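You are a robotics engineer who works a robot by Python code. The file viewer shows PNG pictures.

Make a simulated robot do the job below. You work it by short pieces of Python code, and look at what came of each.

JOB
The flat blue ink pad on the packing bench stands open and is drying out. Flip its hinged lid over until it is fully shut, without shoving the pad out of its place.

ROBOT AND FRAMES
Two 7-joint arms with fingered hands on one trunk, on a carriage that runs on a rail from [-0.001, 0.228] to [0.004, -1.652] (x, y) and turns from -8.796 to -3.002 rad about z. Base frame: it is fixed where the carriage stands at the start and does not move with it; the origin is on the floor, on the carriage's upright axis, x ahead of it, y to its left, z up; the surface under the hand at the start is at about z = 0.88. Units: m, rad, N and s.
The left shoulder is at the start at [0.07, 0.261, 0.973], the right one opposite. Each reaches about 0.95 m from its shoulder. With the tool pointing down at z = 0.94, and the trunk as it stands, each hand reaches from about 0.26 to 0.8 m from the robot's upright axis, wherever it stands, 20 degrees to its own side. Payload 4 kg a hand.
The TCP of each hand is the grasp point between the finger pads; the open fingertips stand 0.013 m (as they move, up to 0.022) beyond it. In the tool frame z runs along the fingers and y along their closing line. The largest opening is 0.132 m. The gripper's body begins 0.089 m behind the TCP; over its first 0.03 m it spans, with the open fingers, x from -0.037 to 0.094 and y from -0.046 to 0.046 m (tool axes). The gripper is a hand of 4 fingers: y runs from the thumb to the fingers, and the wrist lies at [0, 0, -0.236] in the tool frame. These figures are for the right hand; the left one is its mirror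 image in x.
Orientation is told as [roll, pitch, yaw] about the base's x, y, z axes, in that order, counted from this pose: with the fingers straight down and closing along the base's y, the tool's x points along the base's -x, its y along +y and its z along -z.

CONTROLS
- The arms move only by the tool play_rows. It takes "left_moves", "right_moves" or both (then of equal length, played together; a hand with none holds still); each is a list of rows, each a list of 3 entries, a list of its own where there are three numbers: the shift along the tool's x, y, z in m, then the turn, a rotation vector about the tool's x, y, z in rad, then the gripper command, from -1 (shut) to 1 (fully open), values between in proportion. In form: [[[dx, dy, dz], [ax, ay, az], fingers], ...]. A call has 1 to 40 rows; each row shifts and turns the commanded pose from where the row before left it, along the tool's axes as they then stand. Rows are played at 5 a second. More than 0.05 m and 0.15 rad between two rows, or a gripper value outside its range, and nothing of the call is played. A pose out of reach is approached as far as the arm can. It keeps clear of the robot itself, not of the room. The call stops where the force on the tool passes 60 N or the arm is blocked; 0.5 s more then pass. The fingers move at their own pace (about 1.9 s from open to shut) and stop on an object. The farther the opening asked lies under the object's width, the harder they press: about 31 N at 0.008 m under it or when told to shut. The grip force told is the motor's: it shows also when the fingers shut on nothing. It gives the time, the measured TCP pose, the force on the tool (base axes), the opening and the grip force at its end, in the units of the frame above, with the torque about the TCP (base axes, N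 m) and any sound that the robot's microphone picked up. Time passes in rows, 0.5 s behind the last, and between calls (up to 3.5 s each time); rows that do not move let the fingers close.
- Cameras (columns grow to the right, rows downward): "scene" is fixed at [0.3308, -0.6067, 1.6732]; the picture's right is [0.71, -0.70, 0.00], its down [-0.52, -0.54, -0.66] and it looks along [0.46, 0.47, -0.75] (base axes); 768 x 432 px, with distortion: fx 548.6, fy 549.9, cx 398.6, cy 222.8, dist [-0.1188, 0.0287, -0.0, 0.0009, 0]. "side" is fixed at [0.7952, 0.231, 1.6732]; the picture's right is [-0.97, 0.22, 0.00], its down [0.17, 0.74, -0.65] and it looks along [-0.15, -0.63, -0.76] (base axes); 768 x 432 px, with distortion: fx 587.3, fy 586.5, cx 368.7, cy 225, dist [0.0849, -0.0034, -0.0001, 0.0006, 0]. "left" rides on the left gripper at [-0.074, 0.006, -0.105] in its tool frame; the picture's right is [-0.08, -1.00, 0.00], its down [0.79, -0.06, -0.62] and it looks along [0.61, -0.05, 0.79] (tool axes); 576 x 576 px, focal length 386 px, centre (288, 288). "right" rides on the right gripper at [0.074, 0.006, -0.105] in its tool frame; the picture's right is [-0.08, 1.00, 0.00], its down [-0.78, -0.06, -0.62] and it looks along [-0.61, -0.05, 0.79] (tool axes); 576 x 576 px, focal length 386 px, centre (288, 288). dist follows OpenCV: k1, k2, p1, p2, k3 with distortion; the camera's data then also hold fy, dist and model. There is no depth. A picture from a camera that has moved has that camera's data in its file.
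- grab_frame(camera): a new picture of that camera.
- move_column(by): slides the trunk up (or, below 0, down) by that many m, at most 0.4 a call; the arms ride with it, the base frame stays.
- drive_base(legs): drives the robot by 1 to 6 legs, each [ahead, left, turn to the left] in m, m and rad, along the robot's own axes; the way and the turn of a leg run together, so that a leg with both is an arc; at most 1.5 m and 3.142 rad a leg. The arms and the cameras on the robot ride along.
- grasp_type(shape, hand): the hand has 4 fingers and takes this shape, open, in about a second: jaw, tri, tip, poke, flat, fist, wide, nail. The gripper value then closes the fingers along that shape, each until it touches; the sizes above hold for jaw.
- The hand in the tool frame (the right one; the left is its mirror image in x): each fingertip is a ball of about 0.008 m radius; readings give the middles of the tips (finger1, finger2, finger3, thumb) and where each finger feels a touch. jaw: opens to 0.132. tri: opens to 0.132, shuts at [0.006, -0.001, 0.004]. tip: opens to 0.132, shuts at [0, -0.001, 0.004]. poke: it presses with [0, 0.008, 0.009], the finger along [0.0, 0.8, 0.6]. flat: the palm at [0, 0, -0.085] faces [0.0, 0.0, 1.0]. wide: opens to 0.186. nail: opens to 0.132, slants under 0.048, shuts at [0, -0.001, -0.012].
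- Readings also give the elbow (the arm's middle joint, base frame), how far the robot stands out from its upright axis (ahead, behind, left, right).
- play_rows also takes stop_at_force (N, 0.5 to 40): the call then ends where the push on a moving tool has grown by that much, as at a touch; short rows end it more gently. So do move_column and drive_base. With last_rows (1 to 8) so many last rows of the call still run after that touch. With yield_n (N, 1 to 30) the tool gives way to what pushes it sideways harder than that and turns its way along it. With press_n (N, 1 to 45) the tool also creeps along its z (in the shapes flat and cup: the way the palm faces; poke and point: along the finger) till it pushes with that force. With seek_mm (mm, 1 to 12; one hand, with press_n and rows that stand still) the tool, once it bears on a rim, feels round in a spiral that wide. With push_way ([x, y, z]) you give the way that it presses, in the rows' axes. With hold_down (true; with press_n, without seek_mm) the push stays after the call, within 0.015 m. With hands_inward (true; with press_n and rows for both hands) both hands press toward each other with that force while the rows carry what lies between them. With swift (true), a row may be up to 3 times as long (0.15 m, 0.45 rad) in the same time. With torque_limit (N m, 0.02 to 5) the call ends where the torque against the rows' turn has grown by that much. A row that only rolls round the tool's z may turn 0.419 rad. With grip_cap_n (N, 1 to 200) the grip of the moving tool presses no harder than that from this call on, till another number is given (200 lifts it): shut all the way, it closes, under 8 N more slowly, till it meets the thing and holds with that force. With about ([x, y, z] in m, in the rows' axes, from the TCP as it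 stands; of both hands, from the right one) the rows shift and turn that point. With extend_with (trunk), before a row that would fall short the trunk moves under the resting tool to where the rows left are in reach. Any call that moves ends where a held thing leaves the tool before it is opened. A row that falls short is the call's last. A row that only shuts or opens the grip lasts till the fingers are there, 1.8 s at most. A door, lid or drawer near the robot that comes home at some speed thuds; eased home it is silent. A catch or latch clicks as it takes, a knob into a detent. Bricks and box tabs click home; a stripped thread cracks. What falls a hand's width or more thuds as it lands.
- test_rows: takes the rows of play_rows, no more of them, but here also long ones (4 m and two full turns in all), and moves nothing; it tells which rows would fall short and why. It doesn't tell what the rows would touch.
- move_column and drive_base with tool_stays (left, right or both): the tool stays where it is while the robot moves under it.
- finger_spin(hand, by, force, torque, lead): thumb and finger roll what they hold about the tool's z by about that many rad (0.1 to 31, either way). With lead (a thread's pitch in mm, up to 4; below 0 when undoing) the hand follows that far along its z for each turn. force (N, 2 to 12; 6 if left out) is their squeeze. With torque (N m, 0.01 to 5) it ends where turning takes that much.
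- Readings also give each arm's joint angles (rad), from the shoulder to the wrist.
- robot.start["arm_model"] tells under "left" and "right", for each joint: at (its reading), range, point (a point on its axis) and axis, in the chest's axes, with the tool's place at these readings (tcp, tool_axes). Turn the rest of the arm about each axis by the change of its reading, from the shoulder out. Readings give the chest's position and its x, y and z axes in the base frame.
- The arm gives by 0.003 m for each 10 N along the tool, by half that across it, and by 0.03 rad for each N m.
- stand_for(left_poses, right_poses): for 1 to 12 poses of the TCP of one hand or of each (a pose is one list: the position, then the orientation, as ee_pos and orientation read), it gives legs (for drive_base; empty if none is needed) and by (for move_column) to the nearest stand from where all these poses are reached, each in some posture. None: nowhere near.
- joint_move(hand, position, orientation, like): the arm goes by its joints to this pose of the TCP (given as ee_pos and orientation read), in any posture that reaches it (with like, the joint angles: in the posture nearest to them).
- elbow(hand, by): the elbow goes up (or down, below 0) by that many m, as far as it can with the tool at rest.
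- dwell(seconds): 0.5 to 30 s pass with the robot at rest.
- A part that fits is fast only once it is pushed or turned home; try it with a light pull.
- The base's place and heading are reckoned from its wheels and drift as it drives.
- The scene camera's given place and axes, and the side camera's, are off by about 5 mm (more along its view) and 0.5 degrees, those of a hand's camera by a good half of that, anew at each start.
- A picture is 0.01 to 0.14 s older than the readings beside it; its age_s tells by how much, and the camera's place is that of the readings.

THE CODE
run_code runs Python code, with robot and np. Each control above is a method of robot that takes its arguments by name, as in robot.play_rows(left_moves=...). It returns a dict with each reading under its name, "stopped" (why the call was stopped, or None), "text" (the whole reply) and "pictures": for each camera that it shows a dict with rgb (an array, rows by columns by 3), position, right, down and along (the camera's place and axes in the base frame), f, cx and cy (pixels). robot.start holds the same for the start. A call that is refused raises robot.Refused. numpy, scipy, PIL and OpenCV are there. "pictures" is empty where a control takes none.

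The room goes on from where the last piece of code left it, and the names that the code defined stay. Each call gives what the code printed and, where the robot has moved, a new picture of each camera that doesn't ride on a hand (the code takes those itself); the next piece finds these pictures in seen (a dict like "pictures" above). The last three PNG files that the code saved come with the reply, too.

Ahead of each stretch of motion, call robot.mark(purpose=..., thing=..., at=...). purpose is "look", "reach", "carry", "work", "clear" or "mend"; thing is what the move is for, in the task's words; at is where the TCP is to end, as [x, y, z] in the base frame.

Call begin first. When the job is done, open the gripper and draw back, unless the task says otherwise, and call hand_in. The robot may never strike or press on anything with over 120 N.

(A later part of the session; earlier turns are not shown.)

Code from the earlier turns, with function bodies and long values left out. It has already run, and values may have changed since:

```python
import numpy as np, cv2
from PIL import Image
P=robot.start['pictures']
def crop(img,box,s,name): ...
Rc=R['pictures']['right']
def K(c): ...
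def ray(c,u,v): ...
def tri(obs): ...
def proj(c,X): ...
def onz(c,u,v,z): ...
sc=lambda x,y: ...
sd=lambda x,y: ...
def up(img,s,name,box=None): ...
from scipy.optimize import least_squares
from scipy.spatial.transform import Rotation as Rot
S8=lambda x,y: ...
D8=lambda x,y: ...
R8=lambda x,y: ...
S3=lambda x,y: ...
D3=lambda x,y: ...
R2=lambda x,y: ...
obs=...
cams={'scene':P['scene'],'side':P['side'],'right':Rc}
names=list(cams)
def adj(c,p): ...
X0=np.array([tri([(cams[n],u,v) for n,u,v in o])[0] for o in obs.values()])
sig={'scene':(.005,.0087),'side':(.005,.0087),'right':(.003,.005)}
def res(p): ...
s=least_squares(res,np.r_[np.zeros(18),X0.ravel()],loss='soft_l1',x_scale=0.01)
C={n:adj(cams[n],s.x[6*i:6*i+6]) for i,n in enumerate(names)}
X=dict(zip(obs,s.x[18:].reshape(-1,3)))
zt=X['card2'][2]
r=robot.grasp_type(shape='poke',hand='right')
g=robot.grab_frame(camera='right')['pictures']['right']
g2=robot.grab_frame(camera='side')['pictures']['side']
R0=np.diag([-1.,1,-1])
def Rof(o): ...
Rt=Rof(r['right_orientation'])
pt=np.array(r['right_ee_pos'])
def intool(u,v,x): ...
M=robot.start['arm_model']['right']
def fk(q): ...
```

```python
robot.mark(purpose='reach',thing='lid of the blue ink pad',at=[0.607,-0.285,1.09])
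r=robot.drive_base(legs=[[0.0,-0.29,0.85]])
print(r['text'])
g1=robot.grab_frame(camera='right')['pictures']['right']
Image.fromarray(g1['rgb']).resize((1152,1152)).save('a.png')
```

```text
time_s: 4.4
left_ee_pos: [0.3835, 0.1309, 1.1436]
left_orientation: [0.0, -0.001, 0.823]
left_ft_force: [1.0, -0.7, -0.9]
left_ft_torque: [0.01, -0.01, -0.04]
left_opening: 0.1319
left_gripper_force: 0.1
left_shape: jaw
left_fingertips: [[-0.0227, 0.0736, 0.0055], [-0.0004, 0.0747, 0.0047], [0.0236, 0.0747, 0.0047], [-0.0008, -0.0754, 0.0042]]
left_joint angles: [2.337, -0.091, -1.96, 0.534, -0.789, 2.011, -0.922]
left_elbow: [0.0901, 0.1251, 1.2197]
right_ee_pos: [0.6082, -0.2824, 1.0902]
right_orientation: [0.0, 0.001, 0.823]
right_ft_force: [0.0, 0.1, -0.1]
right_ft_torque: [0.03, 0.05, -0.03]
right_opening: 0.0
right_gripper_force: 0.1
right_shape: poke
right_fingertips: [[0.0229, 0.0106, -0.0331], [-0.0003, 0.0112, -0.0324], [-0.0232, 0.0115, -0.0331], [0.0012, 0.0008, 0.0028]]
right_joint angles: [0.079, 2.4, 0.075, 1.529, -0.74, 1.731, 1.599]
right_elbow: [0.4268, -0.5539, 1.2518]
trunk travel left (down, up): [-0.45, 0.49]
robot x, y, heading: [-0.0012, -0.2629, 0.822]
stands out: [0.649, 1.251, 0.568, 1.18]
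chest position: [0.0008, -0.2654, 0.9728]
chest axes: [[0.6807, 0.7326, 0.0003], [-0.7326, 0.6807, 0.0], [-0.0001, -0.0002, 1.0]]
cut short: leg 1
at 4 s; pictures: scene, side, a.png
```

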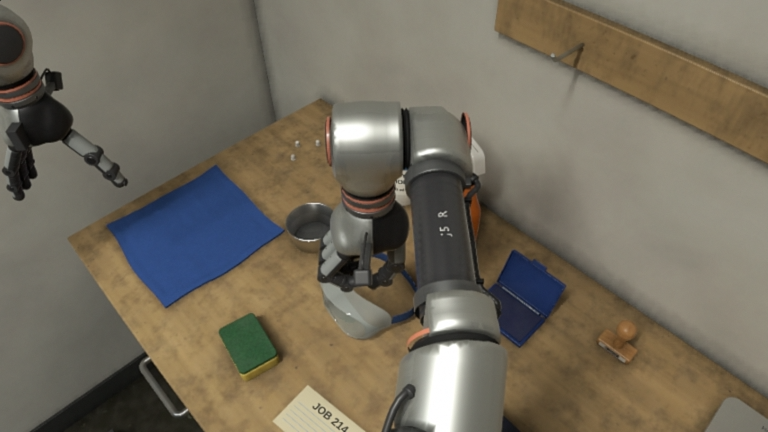

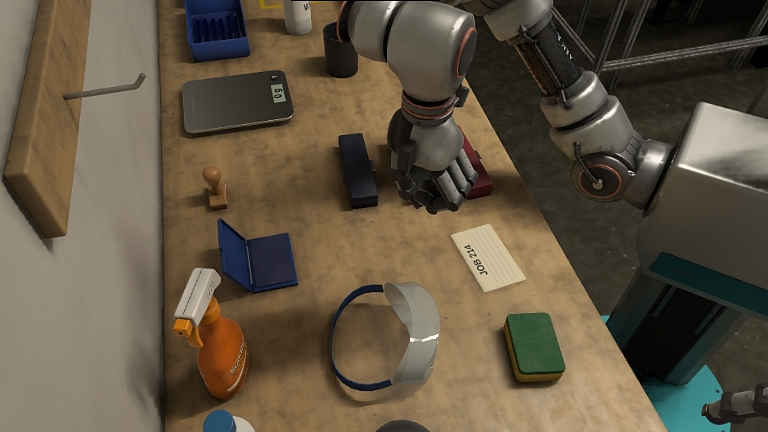

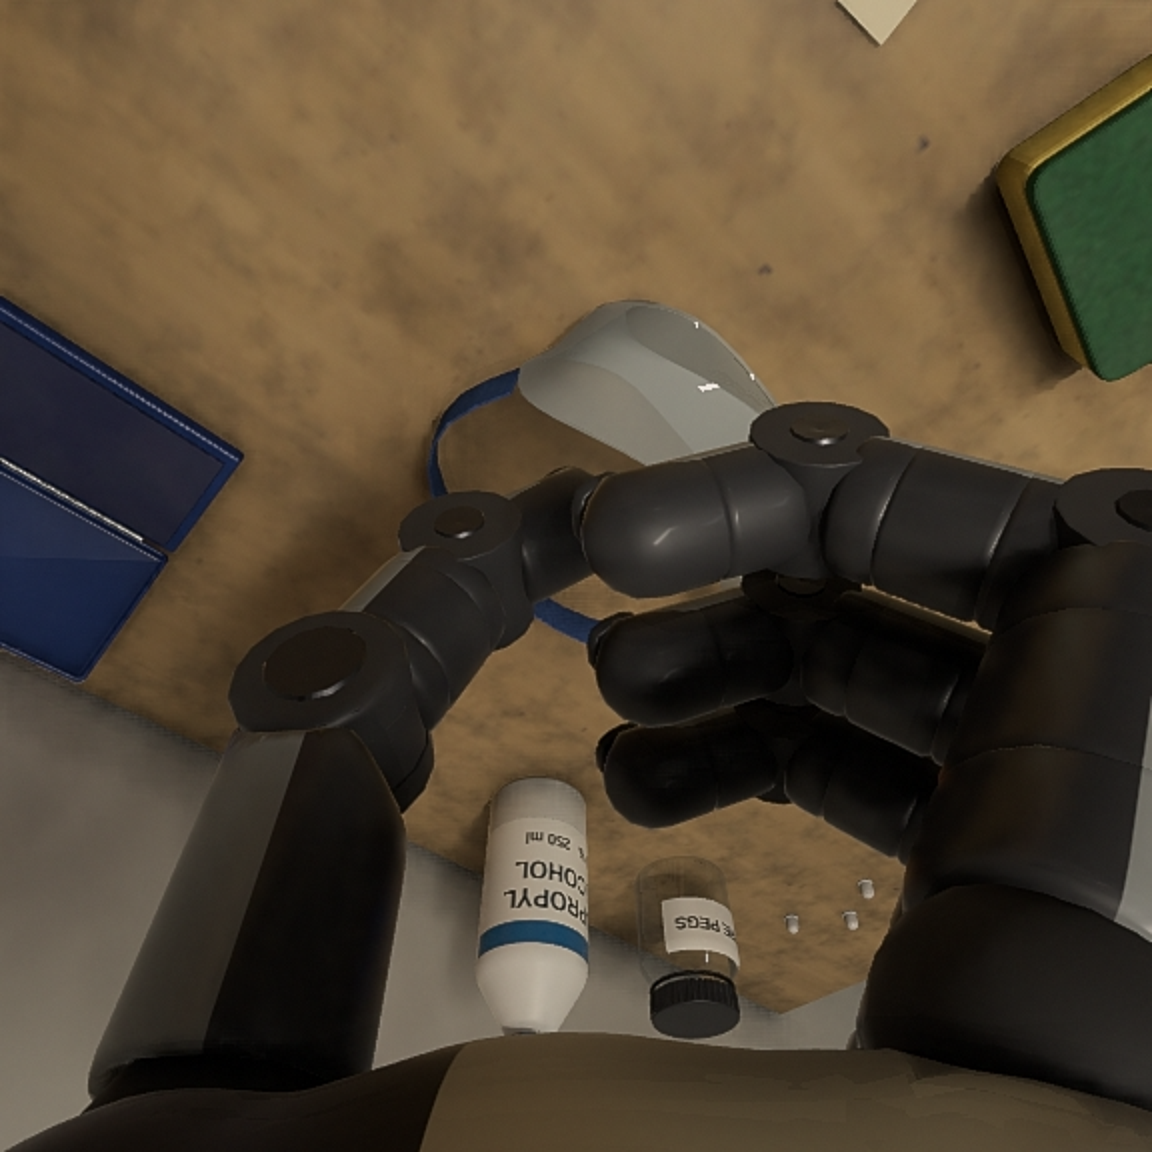

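```python
for k,uv in {'f+':(243,458),'b+':(175,549),'l+':(83,681),'r+':(142,539),'card2':(882,45)}.items():
    u,v=uv[0]/2-.5,uv[1]/2-.5
    print(k,proj(g1,X[k])[0],(u,v),onz(g1,u,v,X[k][2])-X[k])
def rows_for(p0,Rm0,poses,grip=-1):
    rows=[];p,Rm=np.array(p0),Rm0
    for q,Q in poses:
        rows.append([(Rm.T@(q-p)).tolist(),Rot.from_matrix(Rm.T@Q).as_rotvec().tolist(),grip]);p,Rm=np.array(q),Q
    return rows
tilt=0.24;yaw=0.75
RW=Rot.from_rotvec([0,-tilt,0]).as_matrix()@Rof([0,0,yaw])
H=np.array([0.858,-0.381,0.8815])
def arc(phi,rad=0.072,off=0.013):
    a=np.radians(phi);return H+rad*np.array([np.cos(a),0,np.sin(a)])+off*np.array([np.sin(a),0,-np.cos(a)])
tipt=np.array([0.001,0.001,0.003])
tcp=lambda b:np.array(b)-RW@tipt
p0=np.array(r['right_ee_pos']);Rm0=Rof(r['right_orientation'])
way=[[0.88,-0.378,0.995],[0.918,-0.381,0.975],[0.918,-0.381,0.937]]+[arc(a) for a in (62,90,120,150,180)]
print(np.array(way))
t_=robot.test_rows(right_moves=rows_for(p0,Rm0,[(tcp(w),RW) for w in way]));print(t_['text'])
```

```text
f+ [121.5786 225.9813] (121.0, 228.5) [0.0027 0.0009 0.    ]
b+ [ 87.4634 272.8346] (87.0, 274.0) [0.0017 0.0003 0.    ]
l+ [ 42.6764 336.4539] (41.0, 340.0) [0.0056 0.0007 0.    ]
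r+ [ 73.1348 265.9657] (70.5, 269.0) [ 0.0053 -0.0003  0.    ]
card2 [ 289.7926 -141.0655] (440.5, 22.0) [-0.0142  0.1267  0.    ]
[[ 0.88   -0.378   0.995 ]
 [ 0.918  -0.381   0.975 ]
 [ 0.918  -0.381   0.937 ]
 [ 0.9033 -0.381   0.939 ]
 [ 0.871  -0.381   0.9535]
 [ 0.8333 -0.381   0.9504]
 [ 0.8021 -0.381   0.9288]
 [ 0.786  -0.381   0.8945]]
every row is in reach
right fingertips at the last pose, as now bent (base frame): [[0.756, -0.389, 0.923], [0.773, -0.373, 0.928], [0.789, -0.357, 0.932], [0.788, -0.381, 0.894]]
at 4 s; pictures: scene, side
```

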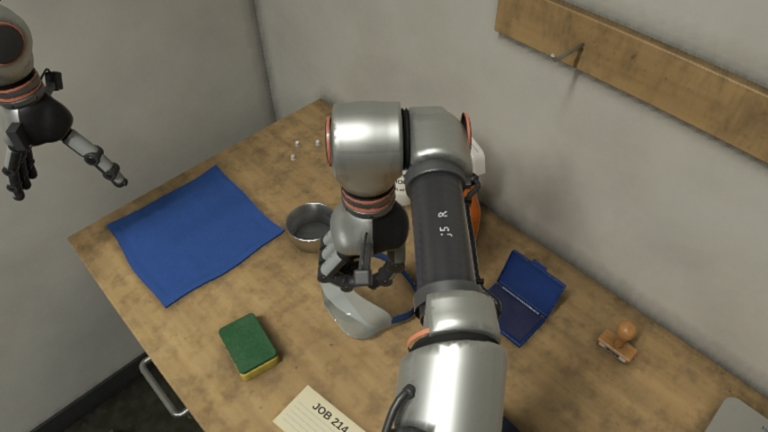

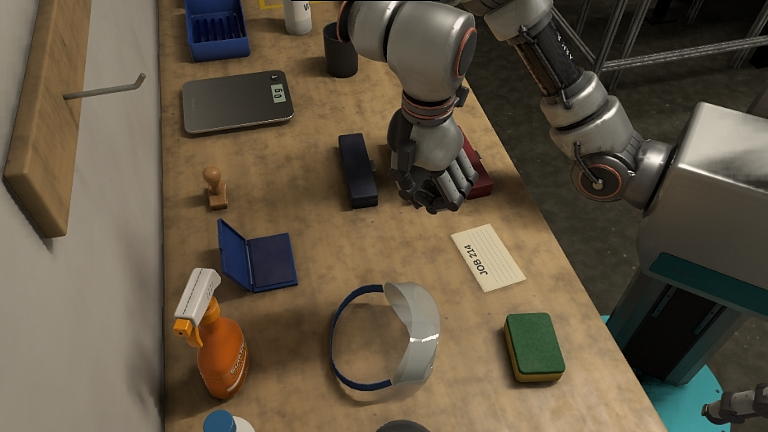

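```python
from scipy.spatial.transform import Slerp
def bez(ps,s):
    ps=[np.array(p,float) for p in ps]
    while len(ps)>1: ps=[(1-s)*a+s*b for a,b in zip(ps,ps[1:])]
    return ps[0]
ease=lambda s:0.5-0.5*np.cos(np.pi*s)
goal=tcp([0.900,-0.381,0.985])
n=13;sl=Slerp([0,1],Rot.from_matrix([Rm0,RW]))
poses=[(bez([p0,[0.78,-0.375,1.035],goal],ease(i/n)),sl(ease(i/n)).as_matrix()) for i in range(1,n+1)]
rows=rows_for(p0,Rm0,poses)
print(max(np.linalg.norm(x[0]) for x in rows))
robot.mark(purpose='reach',thing='lid of the blue ink pad',at=goal.tolist())
r=robot.play_rows(right_moves=rows)
print(r['text'],goal,Rot.from_matrix(RW@R0.T).as_euler('xyz'))
cmd=(goal,RW)
g2=robot.grab_frame(camera='right')['pictures']['right']
Image.fromarray(g2['rgb']).resize((1152,1152),Image.BICUBIC).save('a.png')
```

```text
0.04016936186998942
time_s: 7.5
left_ee_pos: [0.3834, 0.1311, 1.1435]
left_orientation: [0.0, -0.001, 0.823]
left_ft_force: [0.5, 0.7, -0.5]
left_ft_torque: [0.0, 0.06, -0.05]
left_opening: 0.1319
left_gripper_force: 0.0
left_shape: jaw
left_fingertips: [[-0.0227, 0.0736, 0.0055], [-0.0004, 0.0747, 0.0047], [0.0236, 0.0747, 0.0047], [-0.0008, -0.0754, 0.0042]]
left_joint angles: [2.337, -0.091, -1.96, 0.536, -0.791, 2.011, -0.922]
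left_elbow: [0.0901, 0.1251, 1.2197]
right_ee_pos: [0.9002, -0.3823, 0.9886]
right_orientation: [-0.161, -0.174, 0.767]
right_ft_force: [-0.5, 0.0, 0.4]
right_ft_torque: [0.01, -0.02, 0.0]
right_opening: 0.0
right_gripper_force: 0.0
right_shape: poke
right_fingertips: [[0.0229, 0.0106, -0.0331], [-0.0003, 0.0112, -0.0324], [-0.0232, 0.0115, -0.0331], [0.0012, 0.0008, 0.0028]]
right_joint angles: [-0.415, 2.222, 0.026, 0.81, -0.892, 1.443, 1.073]
right_elbow: [0.5393, -0.5025, 1.1654]
right joints allow a turn about the tool's z of: [2.094, -4.014]
trunk travel left (down, up): [-0.45, 0.49]
robot x, y, heading: [-0.0012, -0.2631, 0.822]
stands out: [0.649, 1.251, 0.568, 1.179]
chest position: [0.0009, -0.2654, 0.9728]
chest axes: [[0.6804, 0.7328, 0.0], [-0.7328, 0.6804, -0.0001], [0.0, 0.0001, 1.0]] [ 0.9007 -0.3811  0.9882] [-0.1653 -0.1748  0.7645]
at 7 s; pictures: scene, side, a.png
```

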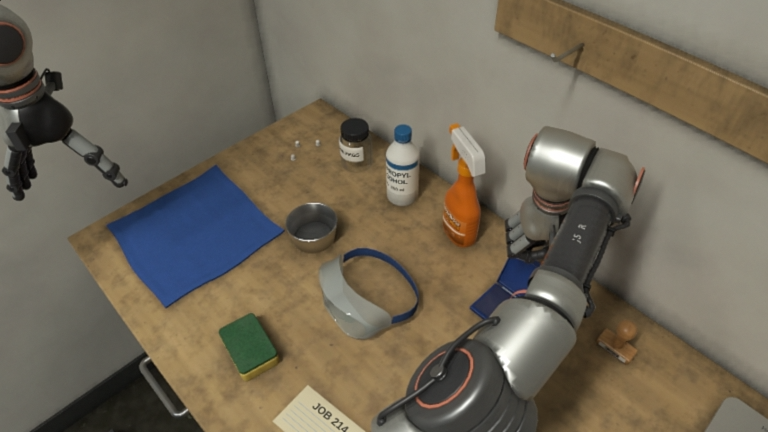

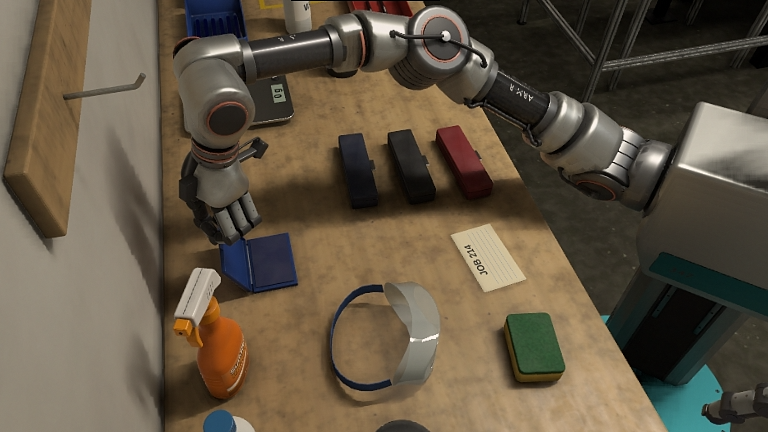

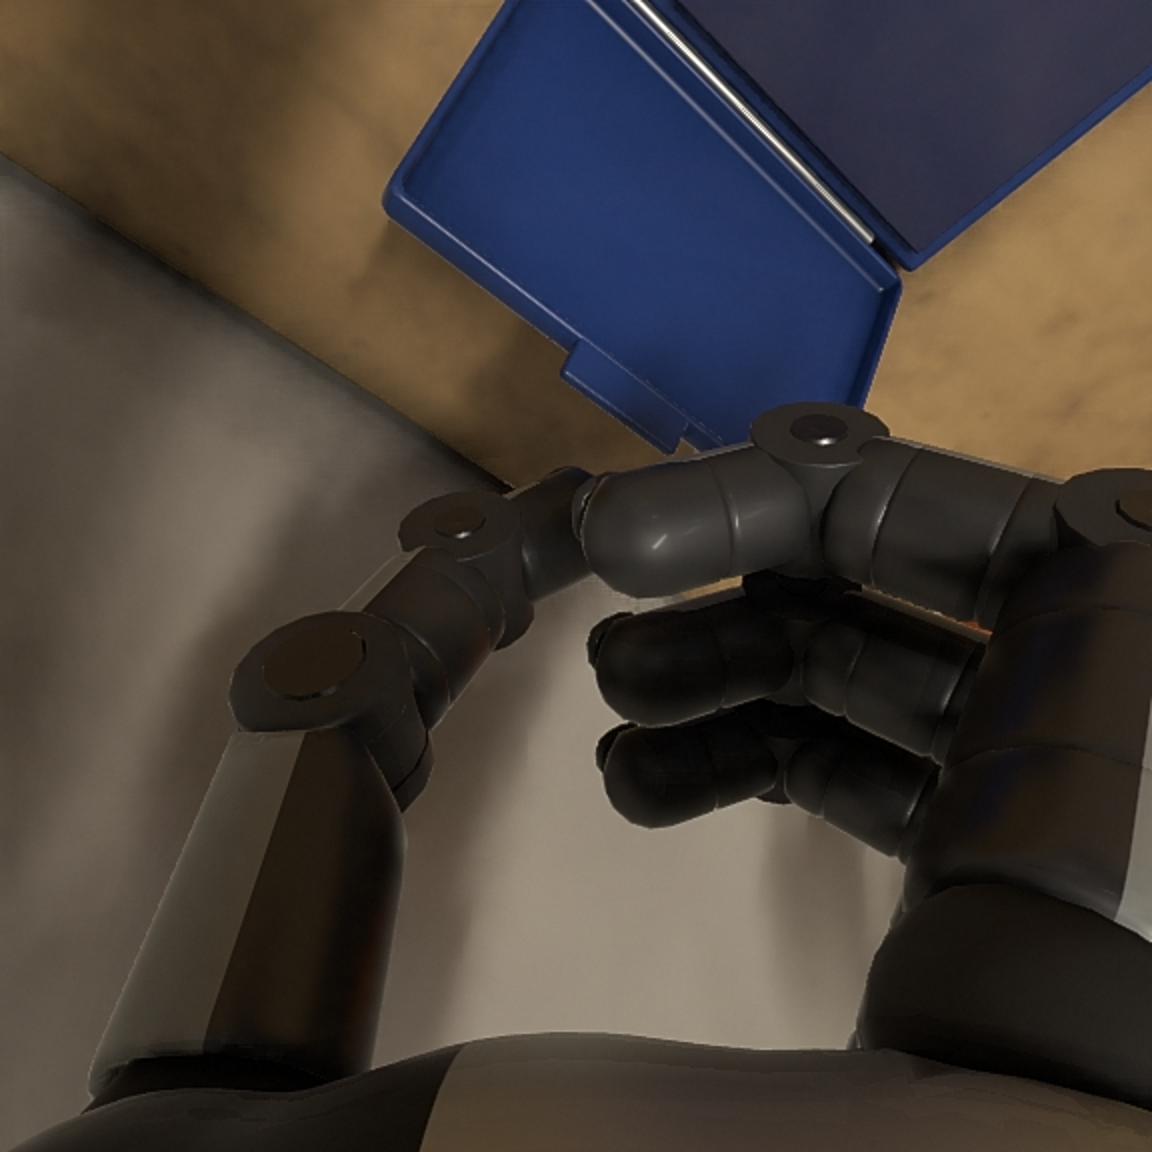

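```python
o2={'l-':(386,188),'tab-':(561,374),'tab+':(672,452),'r+':(872,241),'b+':(910,268)}
for k,uv in o2.items():print(k,proj(g2,X[k])[0]*2+1,uv)
f=lambda d:np.concatenate([proj(g2,X[k]+d)[0]*2+1-uv for k,uv in o2.items()])
s2=least_squares(f,np.zeros(3));print('shift',s2.x,s2.fun)
# camera offset from the fingertips
Rt=Rof(r['right_orientation']);pt=np.array(r['right_ee_pos'])
print('cam in tool',Rt.T@(g2['position']-pt))
tips=np.array(r['right_fingertips'])
print(proj(g2,pt+tips@Rt.T)*2+1)
im=cv2.resize(g2['rgb'],(1152,1152),interpolation=cv2.INTER_CUBIC)
im=np.clip(255*(im/255.)**0.6,0,255).astype(np.uint8)
for t in tips:
    w=pt+Rt@t;uv=proj(g2,w)[0]*2+1;rad=0.008/((w-g2['position'])@g2['along'])*773
    cv2.circle(im,tuple(int(x) for x in uv),int(rad),(255,0,0),1)
crop(im,(350,300,900,850),2,'a.png')
```

```text
l- [397.4501 163.1482] (386, 188)
tab- [566.2239 351.6516] (561, 374)
tab+ [676.3461 434.3692] (672, 452)
r+ [876.6739 222.9632] (872, 241)
b+ [916.1045 256.5662] (910, 268)
shift [0.0024 0.0008 0.0034] [ 2.9669 -2.0821 -2.0363 -1.2506 -2.156   2.2054 -0.3001 -2.0921  1.3363
  4.1513]
cam in tool [ 0.0734  0.007  -0.1047]
[[643.8454 535.8366]
 [652.4671 676.2476]
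 [657.6489 787.7263]
 [573.9902 522.5287]]
at 7 s; pictures: a.png
```

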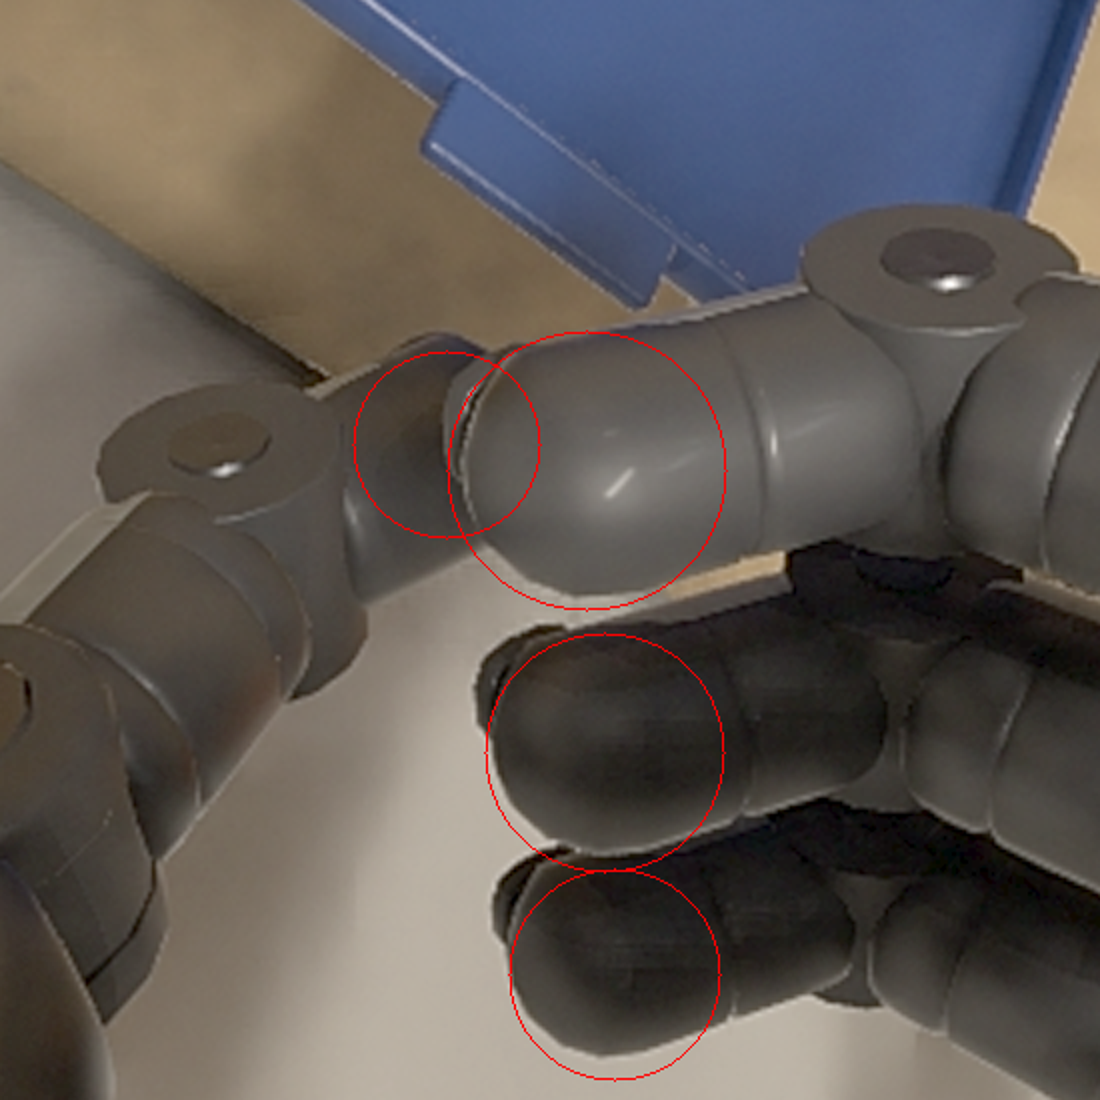

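```python
H=np.array([0.861,-0.380,0.885])
base0={n:robot.grab_frame(camera=n)['pictures'][n] for n in ('side','scene')}
def play(balls,**kw):
    global cmd,r
    poses=[(tcp(b),RW) for b in balls]
    rows=rows_for(cmd[0],cmd[1],poses)
    r=robot.play_rows(right_moves=rows,**kw)
    cmd=poses[-1]
    print({k:r[k] for k in r if k.startswith('right') and 'joint' not in k or k in('stopped','time_s')})
    print([l for l in r['text'].split('\n') if not l.startswith(('left','right_','chest','trunk','stands'))])
    print('ball',np.array(r['right_ee_pos'])+Rof(r['right_orientation'])@np.array(r['right_fingertips'][3]),'aim',balls[-1])
def look():
    g=robot.grab_frame(camera='right')['pictures']['right']
    im=cv2.resize(g['rgb'],(1152,1152),interpolation=cv2.INTER_CUBIC)
    Image.fromarray(np.clip(255*(im/255.)**0.75,0,255).astype(np.uint8)).save('a.png')
    s=robot.grab_frame(camera='side')['pictures']['side']
    crop(np.hstack([P['side']['rgb'][190:310,195:315],s['rgb'][190:310,195:315]]),(0,0,240,120),6,'b.png')
    return g,s
b0=np.array([0.900,-0.381,0.985]);b1=np.array([0.917,-0.380,0.940])
robot.mark(purpose='reach',thing='lid of the blue ink pad',at=tcp(b1).tolist())
play([bez([b0,[0.920,-0.380,0.976],[0.920,-0.380,0.955],b1],ease(i/6)) for i in range(1,7)])
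g3,s3=look()
```

```text
{'stopped': None, 'time_s': 9.0, 'right_ee_pos': [0.9186, -0.3803, 0.9452], 'right_orientation': [-0.163, -0.176, 0.766], 'right_ft_force': [-0.6, 1.4, 0.3], 'right_ft_torque': [-0.01, 0.0, -0.01], 'right_opening': 0.0, 'right_gripper_force': 0.0, 'right_shape': 'poke', 'right_fingertips': [[0.0229, 0.0106, -0.0331], [-0.0003, 0.0112, -0.0324], [-0.0232, 0.0115, -0.0331], [0.0012, 0.0008, 0.0028]], 'right_elbow': [0.5528, -0.4971, 1.1473]}
['time_s: 9.0', "right joints allow a turn about the tool's z of: [2.269, -4.014]", 'robot x, y, heading: [-0.0012, -0.2631, 0.822]']
ball [ 0.9179 -0.3805  0.9421] aim [ 0.917 -0.38   0.94 ]
at 9 s; pictures: scene, side, a.png, b.png
```

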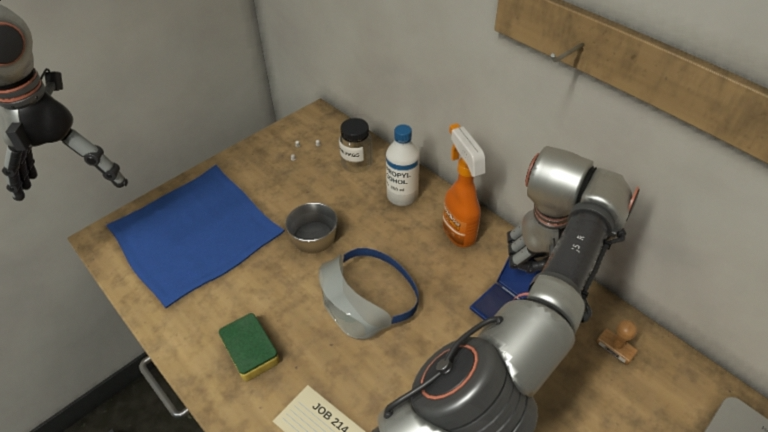

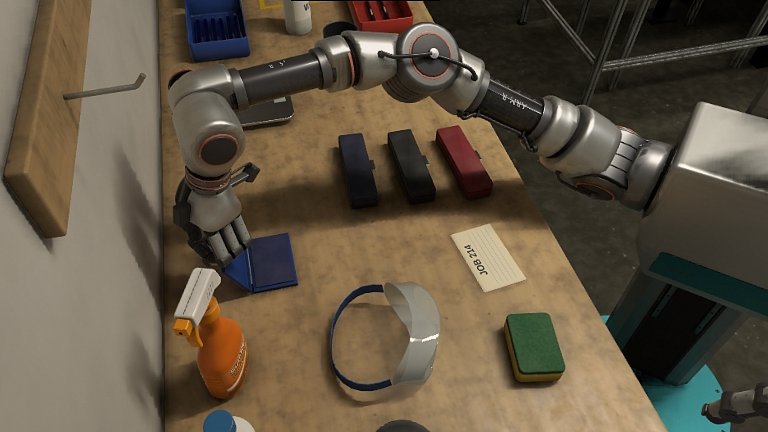

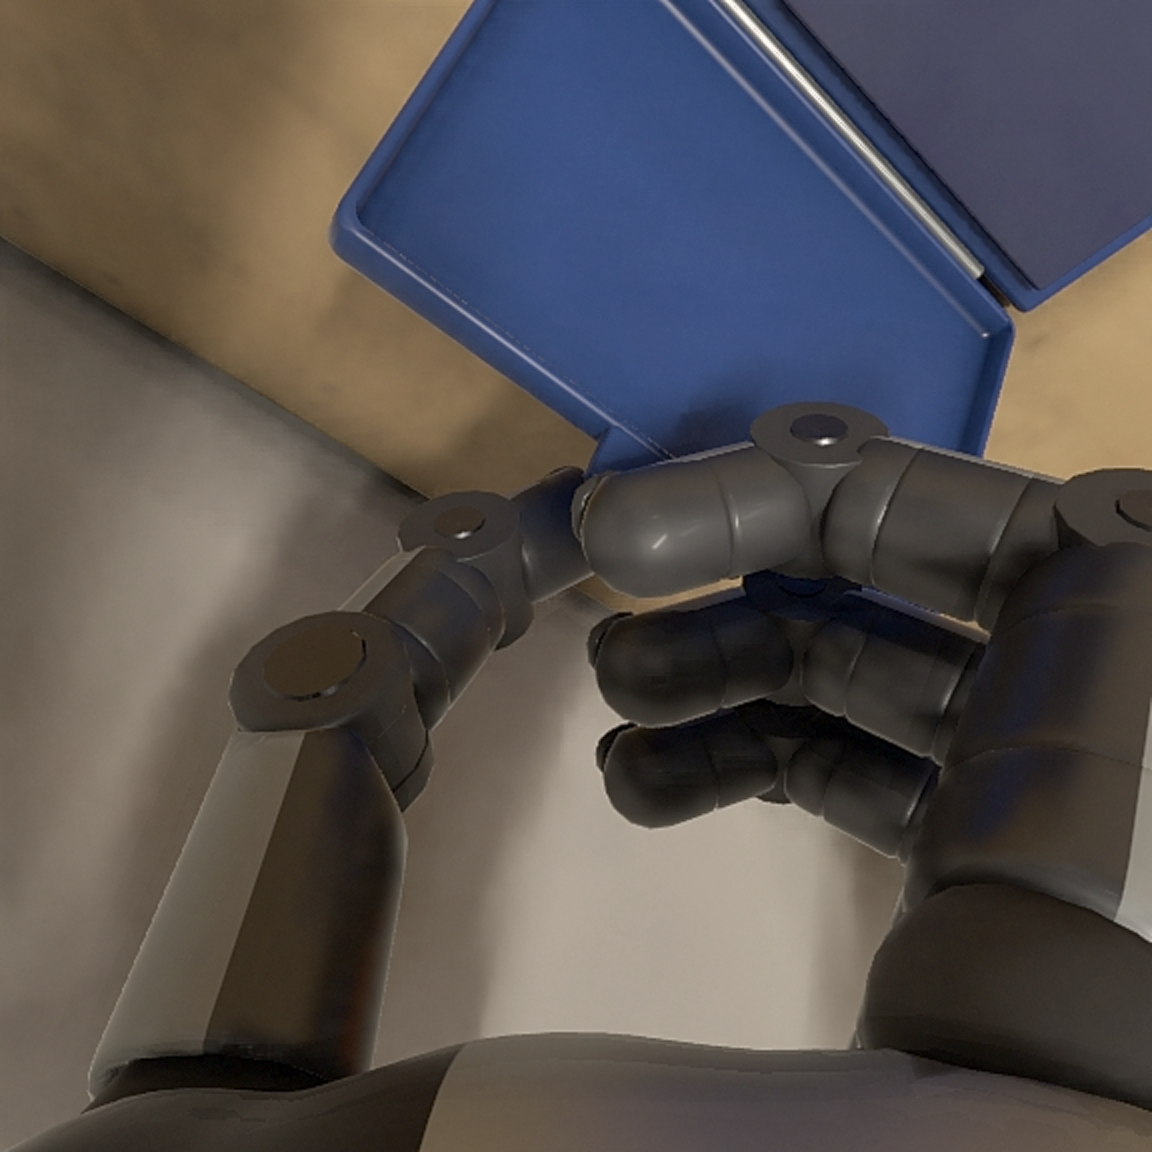

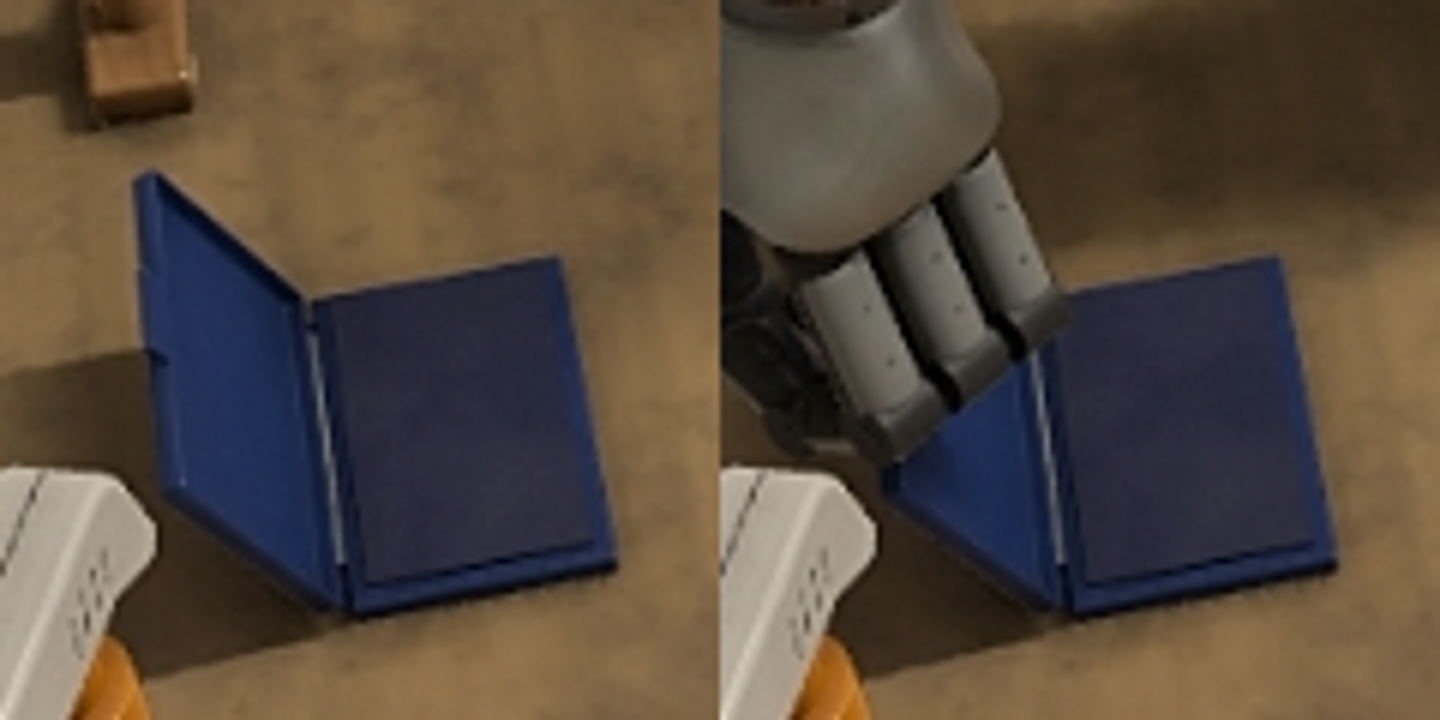

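```python
A=lambda a:arc(a,rad=0.070)
robot.mark(purpose='work',thing='lid of the blue ink pad',at=tcp(A(73)).tolist())
play([np.array([0.913,-0.380,0.9395]),np.array([0.908,-0.380,0.940]),A(64),A(68.5),A(73)])
g4,s4=look()
```

```text
{'stopped': None, 'time_s': 10.4, 'right_ee_pos': [0.8966, -0.381, 0.9497], 'right_orientation': [-0.163, -0.178, 0.766], 'right_ft_force': [0.0, -0.6, 0.2], 'right_ft_torque': [-0.02, 0.01, -0.05], 'right_opening': 0.0, 'right_gripper_force': 0.0, 'right_shape': 'poke', 'right_fingertips': [[0.0229, 0.0106, -0.0331], [-0.0003, 0.0112, -0.0324], [-0.0232, 0.0115, -0.0331], [0.0012, 0.0008, 0.0028]], 'right_elbow': [0.5393, -0.5211, 1.1556]}
['time_s: 10.4', "right joints allow a turn about the tool's z of: [1.92, -4.189]", 'robot x, y, heading: [-0.0012, -0.2631, 0.822]']
ball [ 0.8959 -0.3812  0.9466] aim [ 0.8939 -0.38    0.9481]
at 10 s; pictures: scene, side, a.png, b.png
```

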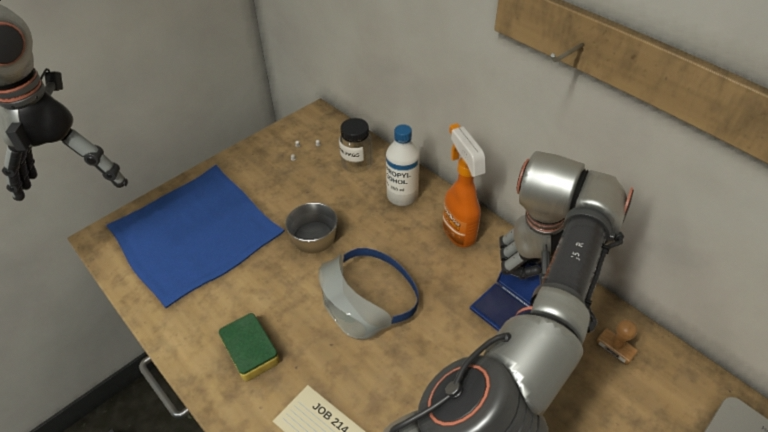

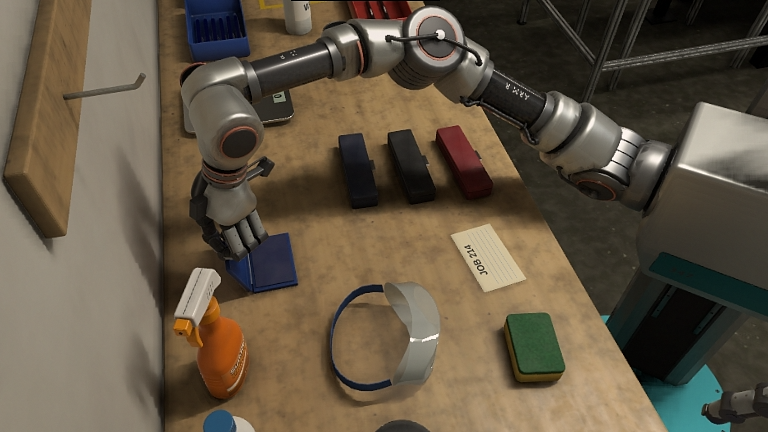

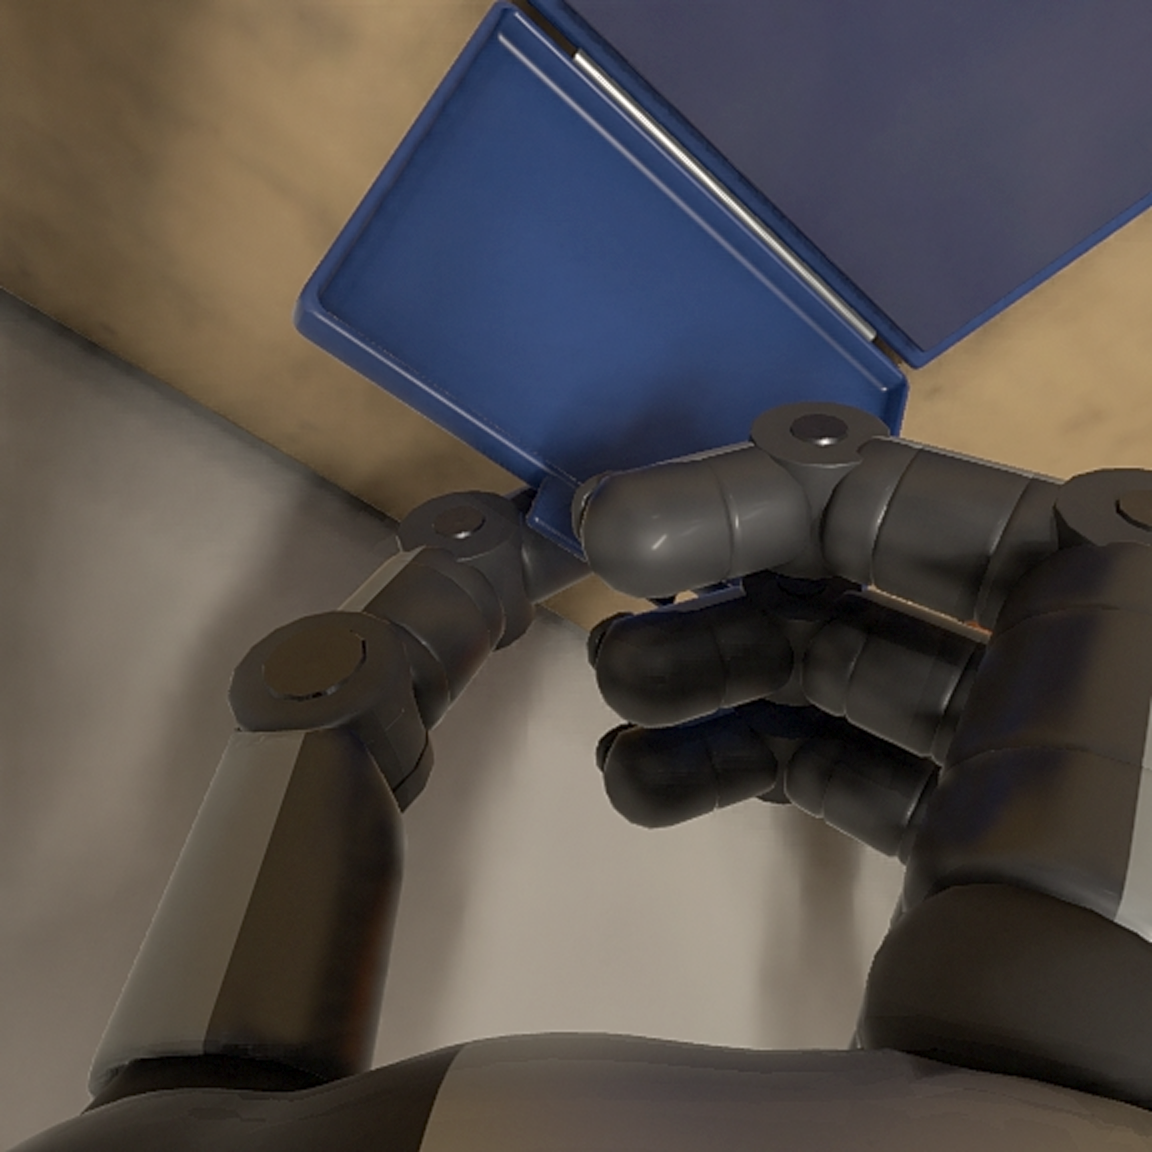

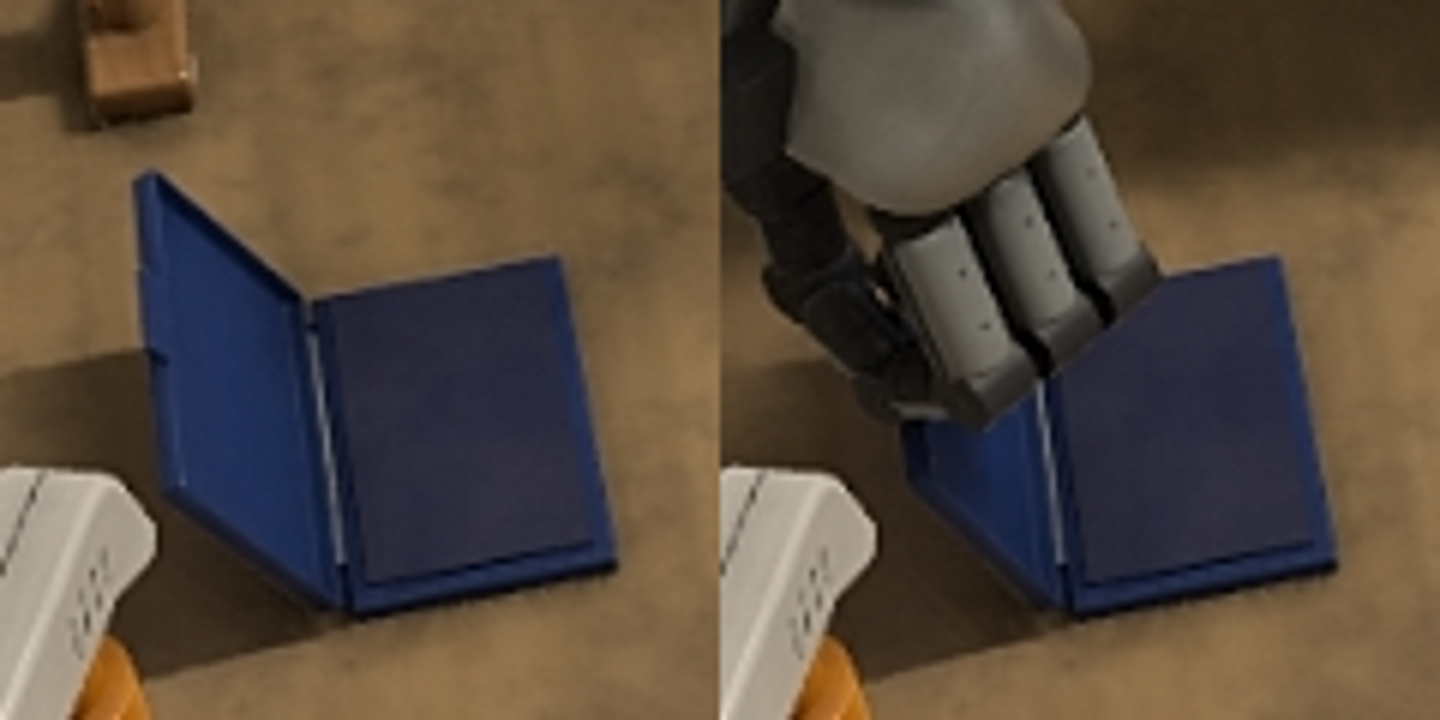

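```python
n=14
angs=[73+(166-73)*(0.5*ease(i/n)+0.5*i/n) for i in range(1,n+1)]
balls=[arc(a,rad=np.interp(a,[73,110,166],[0.070,0.069,0.065])) for a in angs]
robot.mark(purpose='work',thing='lid of the blue ink pad',at=tcp(balls[-1]).tolist())
play(balls)
g5,s5=look()
```

```text
{'stopped': None, 'time_s': 13.7, 'right_ee_pos': [0.8033, -0.3798, 0.9167], 'right_orientation': [-0.165, -0.178, 0.765], 'right_ft_force': [0.4, -0.3, -0.4], 'right_ft_torque': [-0.03, -0.01, -0.01], 'right_opening': 0.0, 'right_gripper_force': 0.0, 'right_shape': 'poke', 'right_fingertips': [[0.0229, 0.0106, -0.0331], [-0.0003, 0.0112, -0.0324], [-0.0232, 0.0115, -0.0331], [0.0012, 0.0008, 0.0028]], 'right_elbow': [0.4911, -0.5948, 1.1601]}
['time_s: 13.7', "right joints allow a turn about the tool's z of: [1.92, -4.363]", 'robot x, y, heading: [-0.0012, -0.2631, 0.822]', 'heard: thud']
ball [ 0.8026 -0.38    0.9136] aim [ 0.8011 -0.38    0.9133]
at 14 s; pictures: scene, side, a.png, b.png
```

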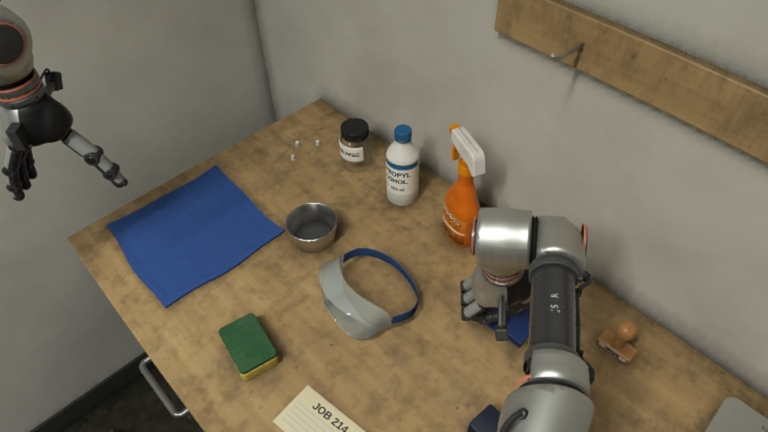

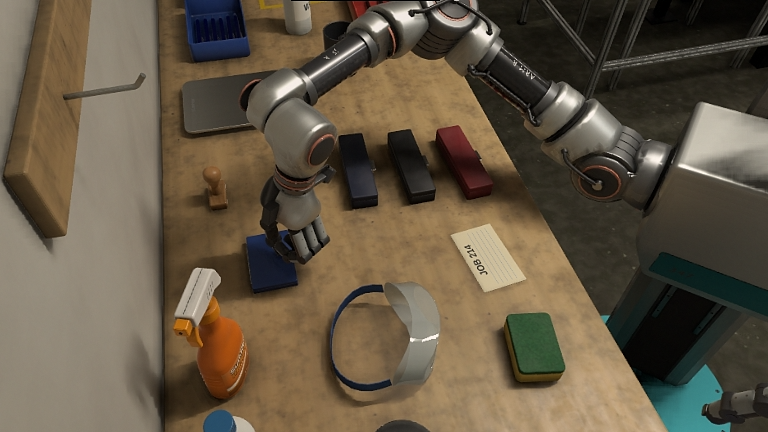

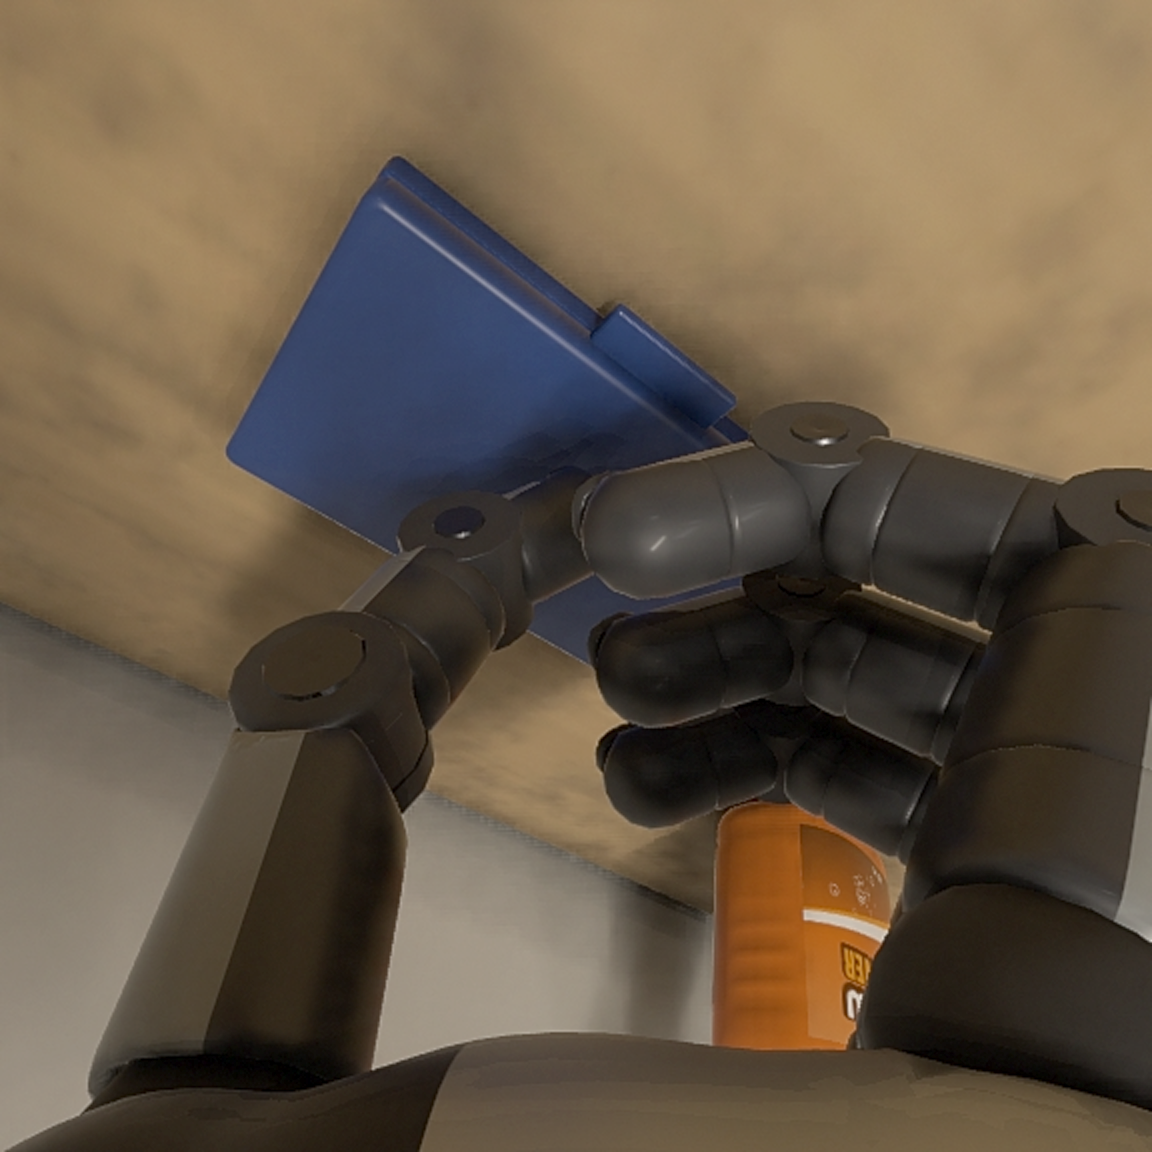

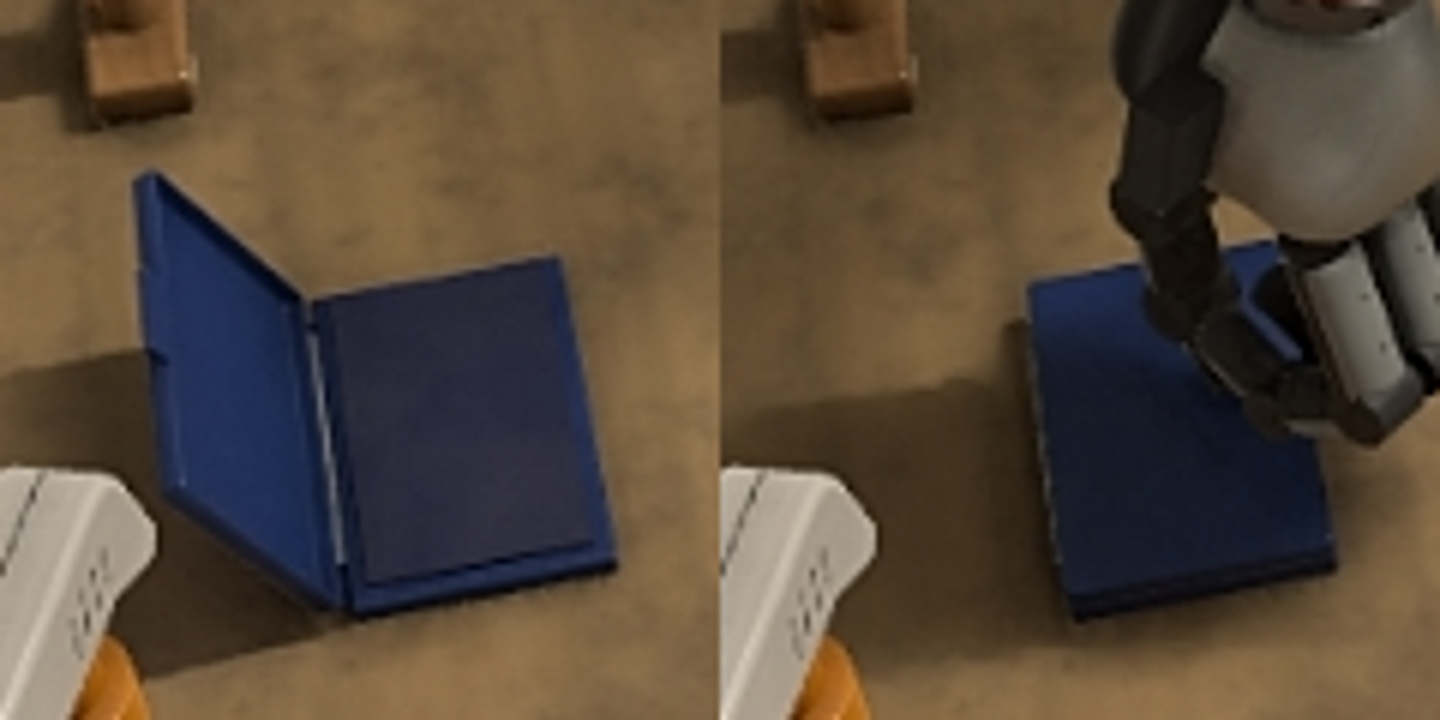

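```python
im=np.clip(255*(g5['rgb']/255.)**0.55,0,255).astype(np.uint8)
crop(im,(165,65,385,235),6,'a.png')
im=np.clip(255*(s5['rgb']/255.)**0.5,0,255).astype(np.uint8)
crop(im,(235,255,315,305),14,'b.png')
for k,uv in {'lid top front -y':(378,198),'lid top back -y':(226,455)}.items():
    o,d=ray(g5,uv[0]/2-.5,uv[1]/2-.5); y=-0.4338; print(k,o+d*(y-o[1])/d[1])
for k,uv,y in [('tab-',(620,305),-0.3938),('tab+',(736,401),-0.366),('base bottom',(398,156),-0.4338)]:
    o,d=ray(g5,uv[0]/2-.5,uv[1]/2-.5); print(k,o+d*(y-o[1])/d[1], onz(g5,uv[0]/2-.5,uv[1]/2-.5,0.886))
```

```text
lid top front -y [ 0.7954 -0.4338  0.8796]
lid top back -y [ 0.8505 -0.4338  0.8968]
tab- [ 0.7812 -0.3938  0.8834] [ 0.7799 -0.3945  0.886 ]
tab+ [ 0.7815 -0.366   0.8829] [ 0.78   -0.3676  0.886 ]
base bottom [ 0.7833 -0.4338  0.8873] [ 0.784  -0.4339  0.886 ]
at 14 s; pictures: a.png, b.png
```

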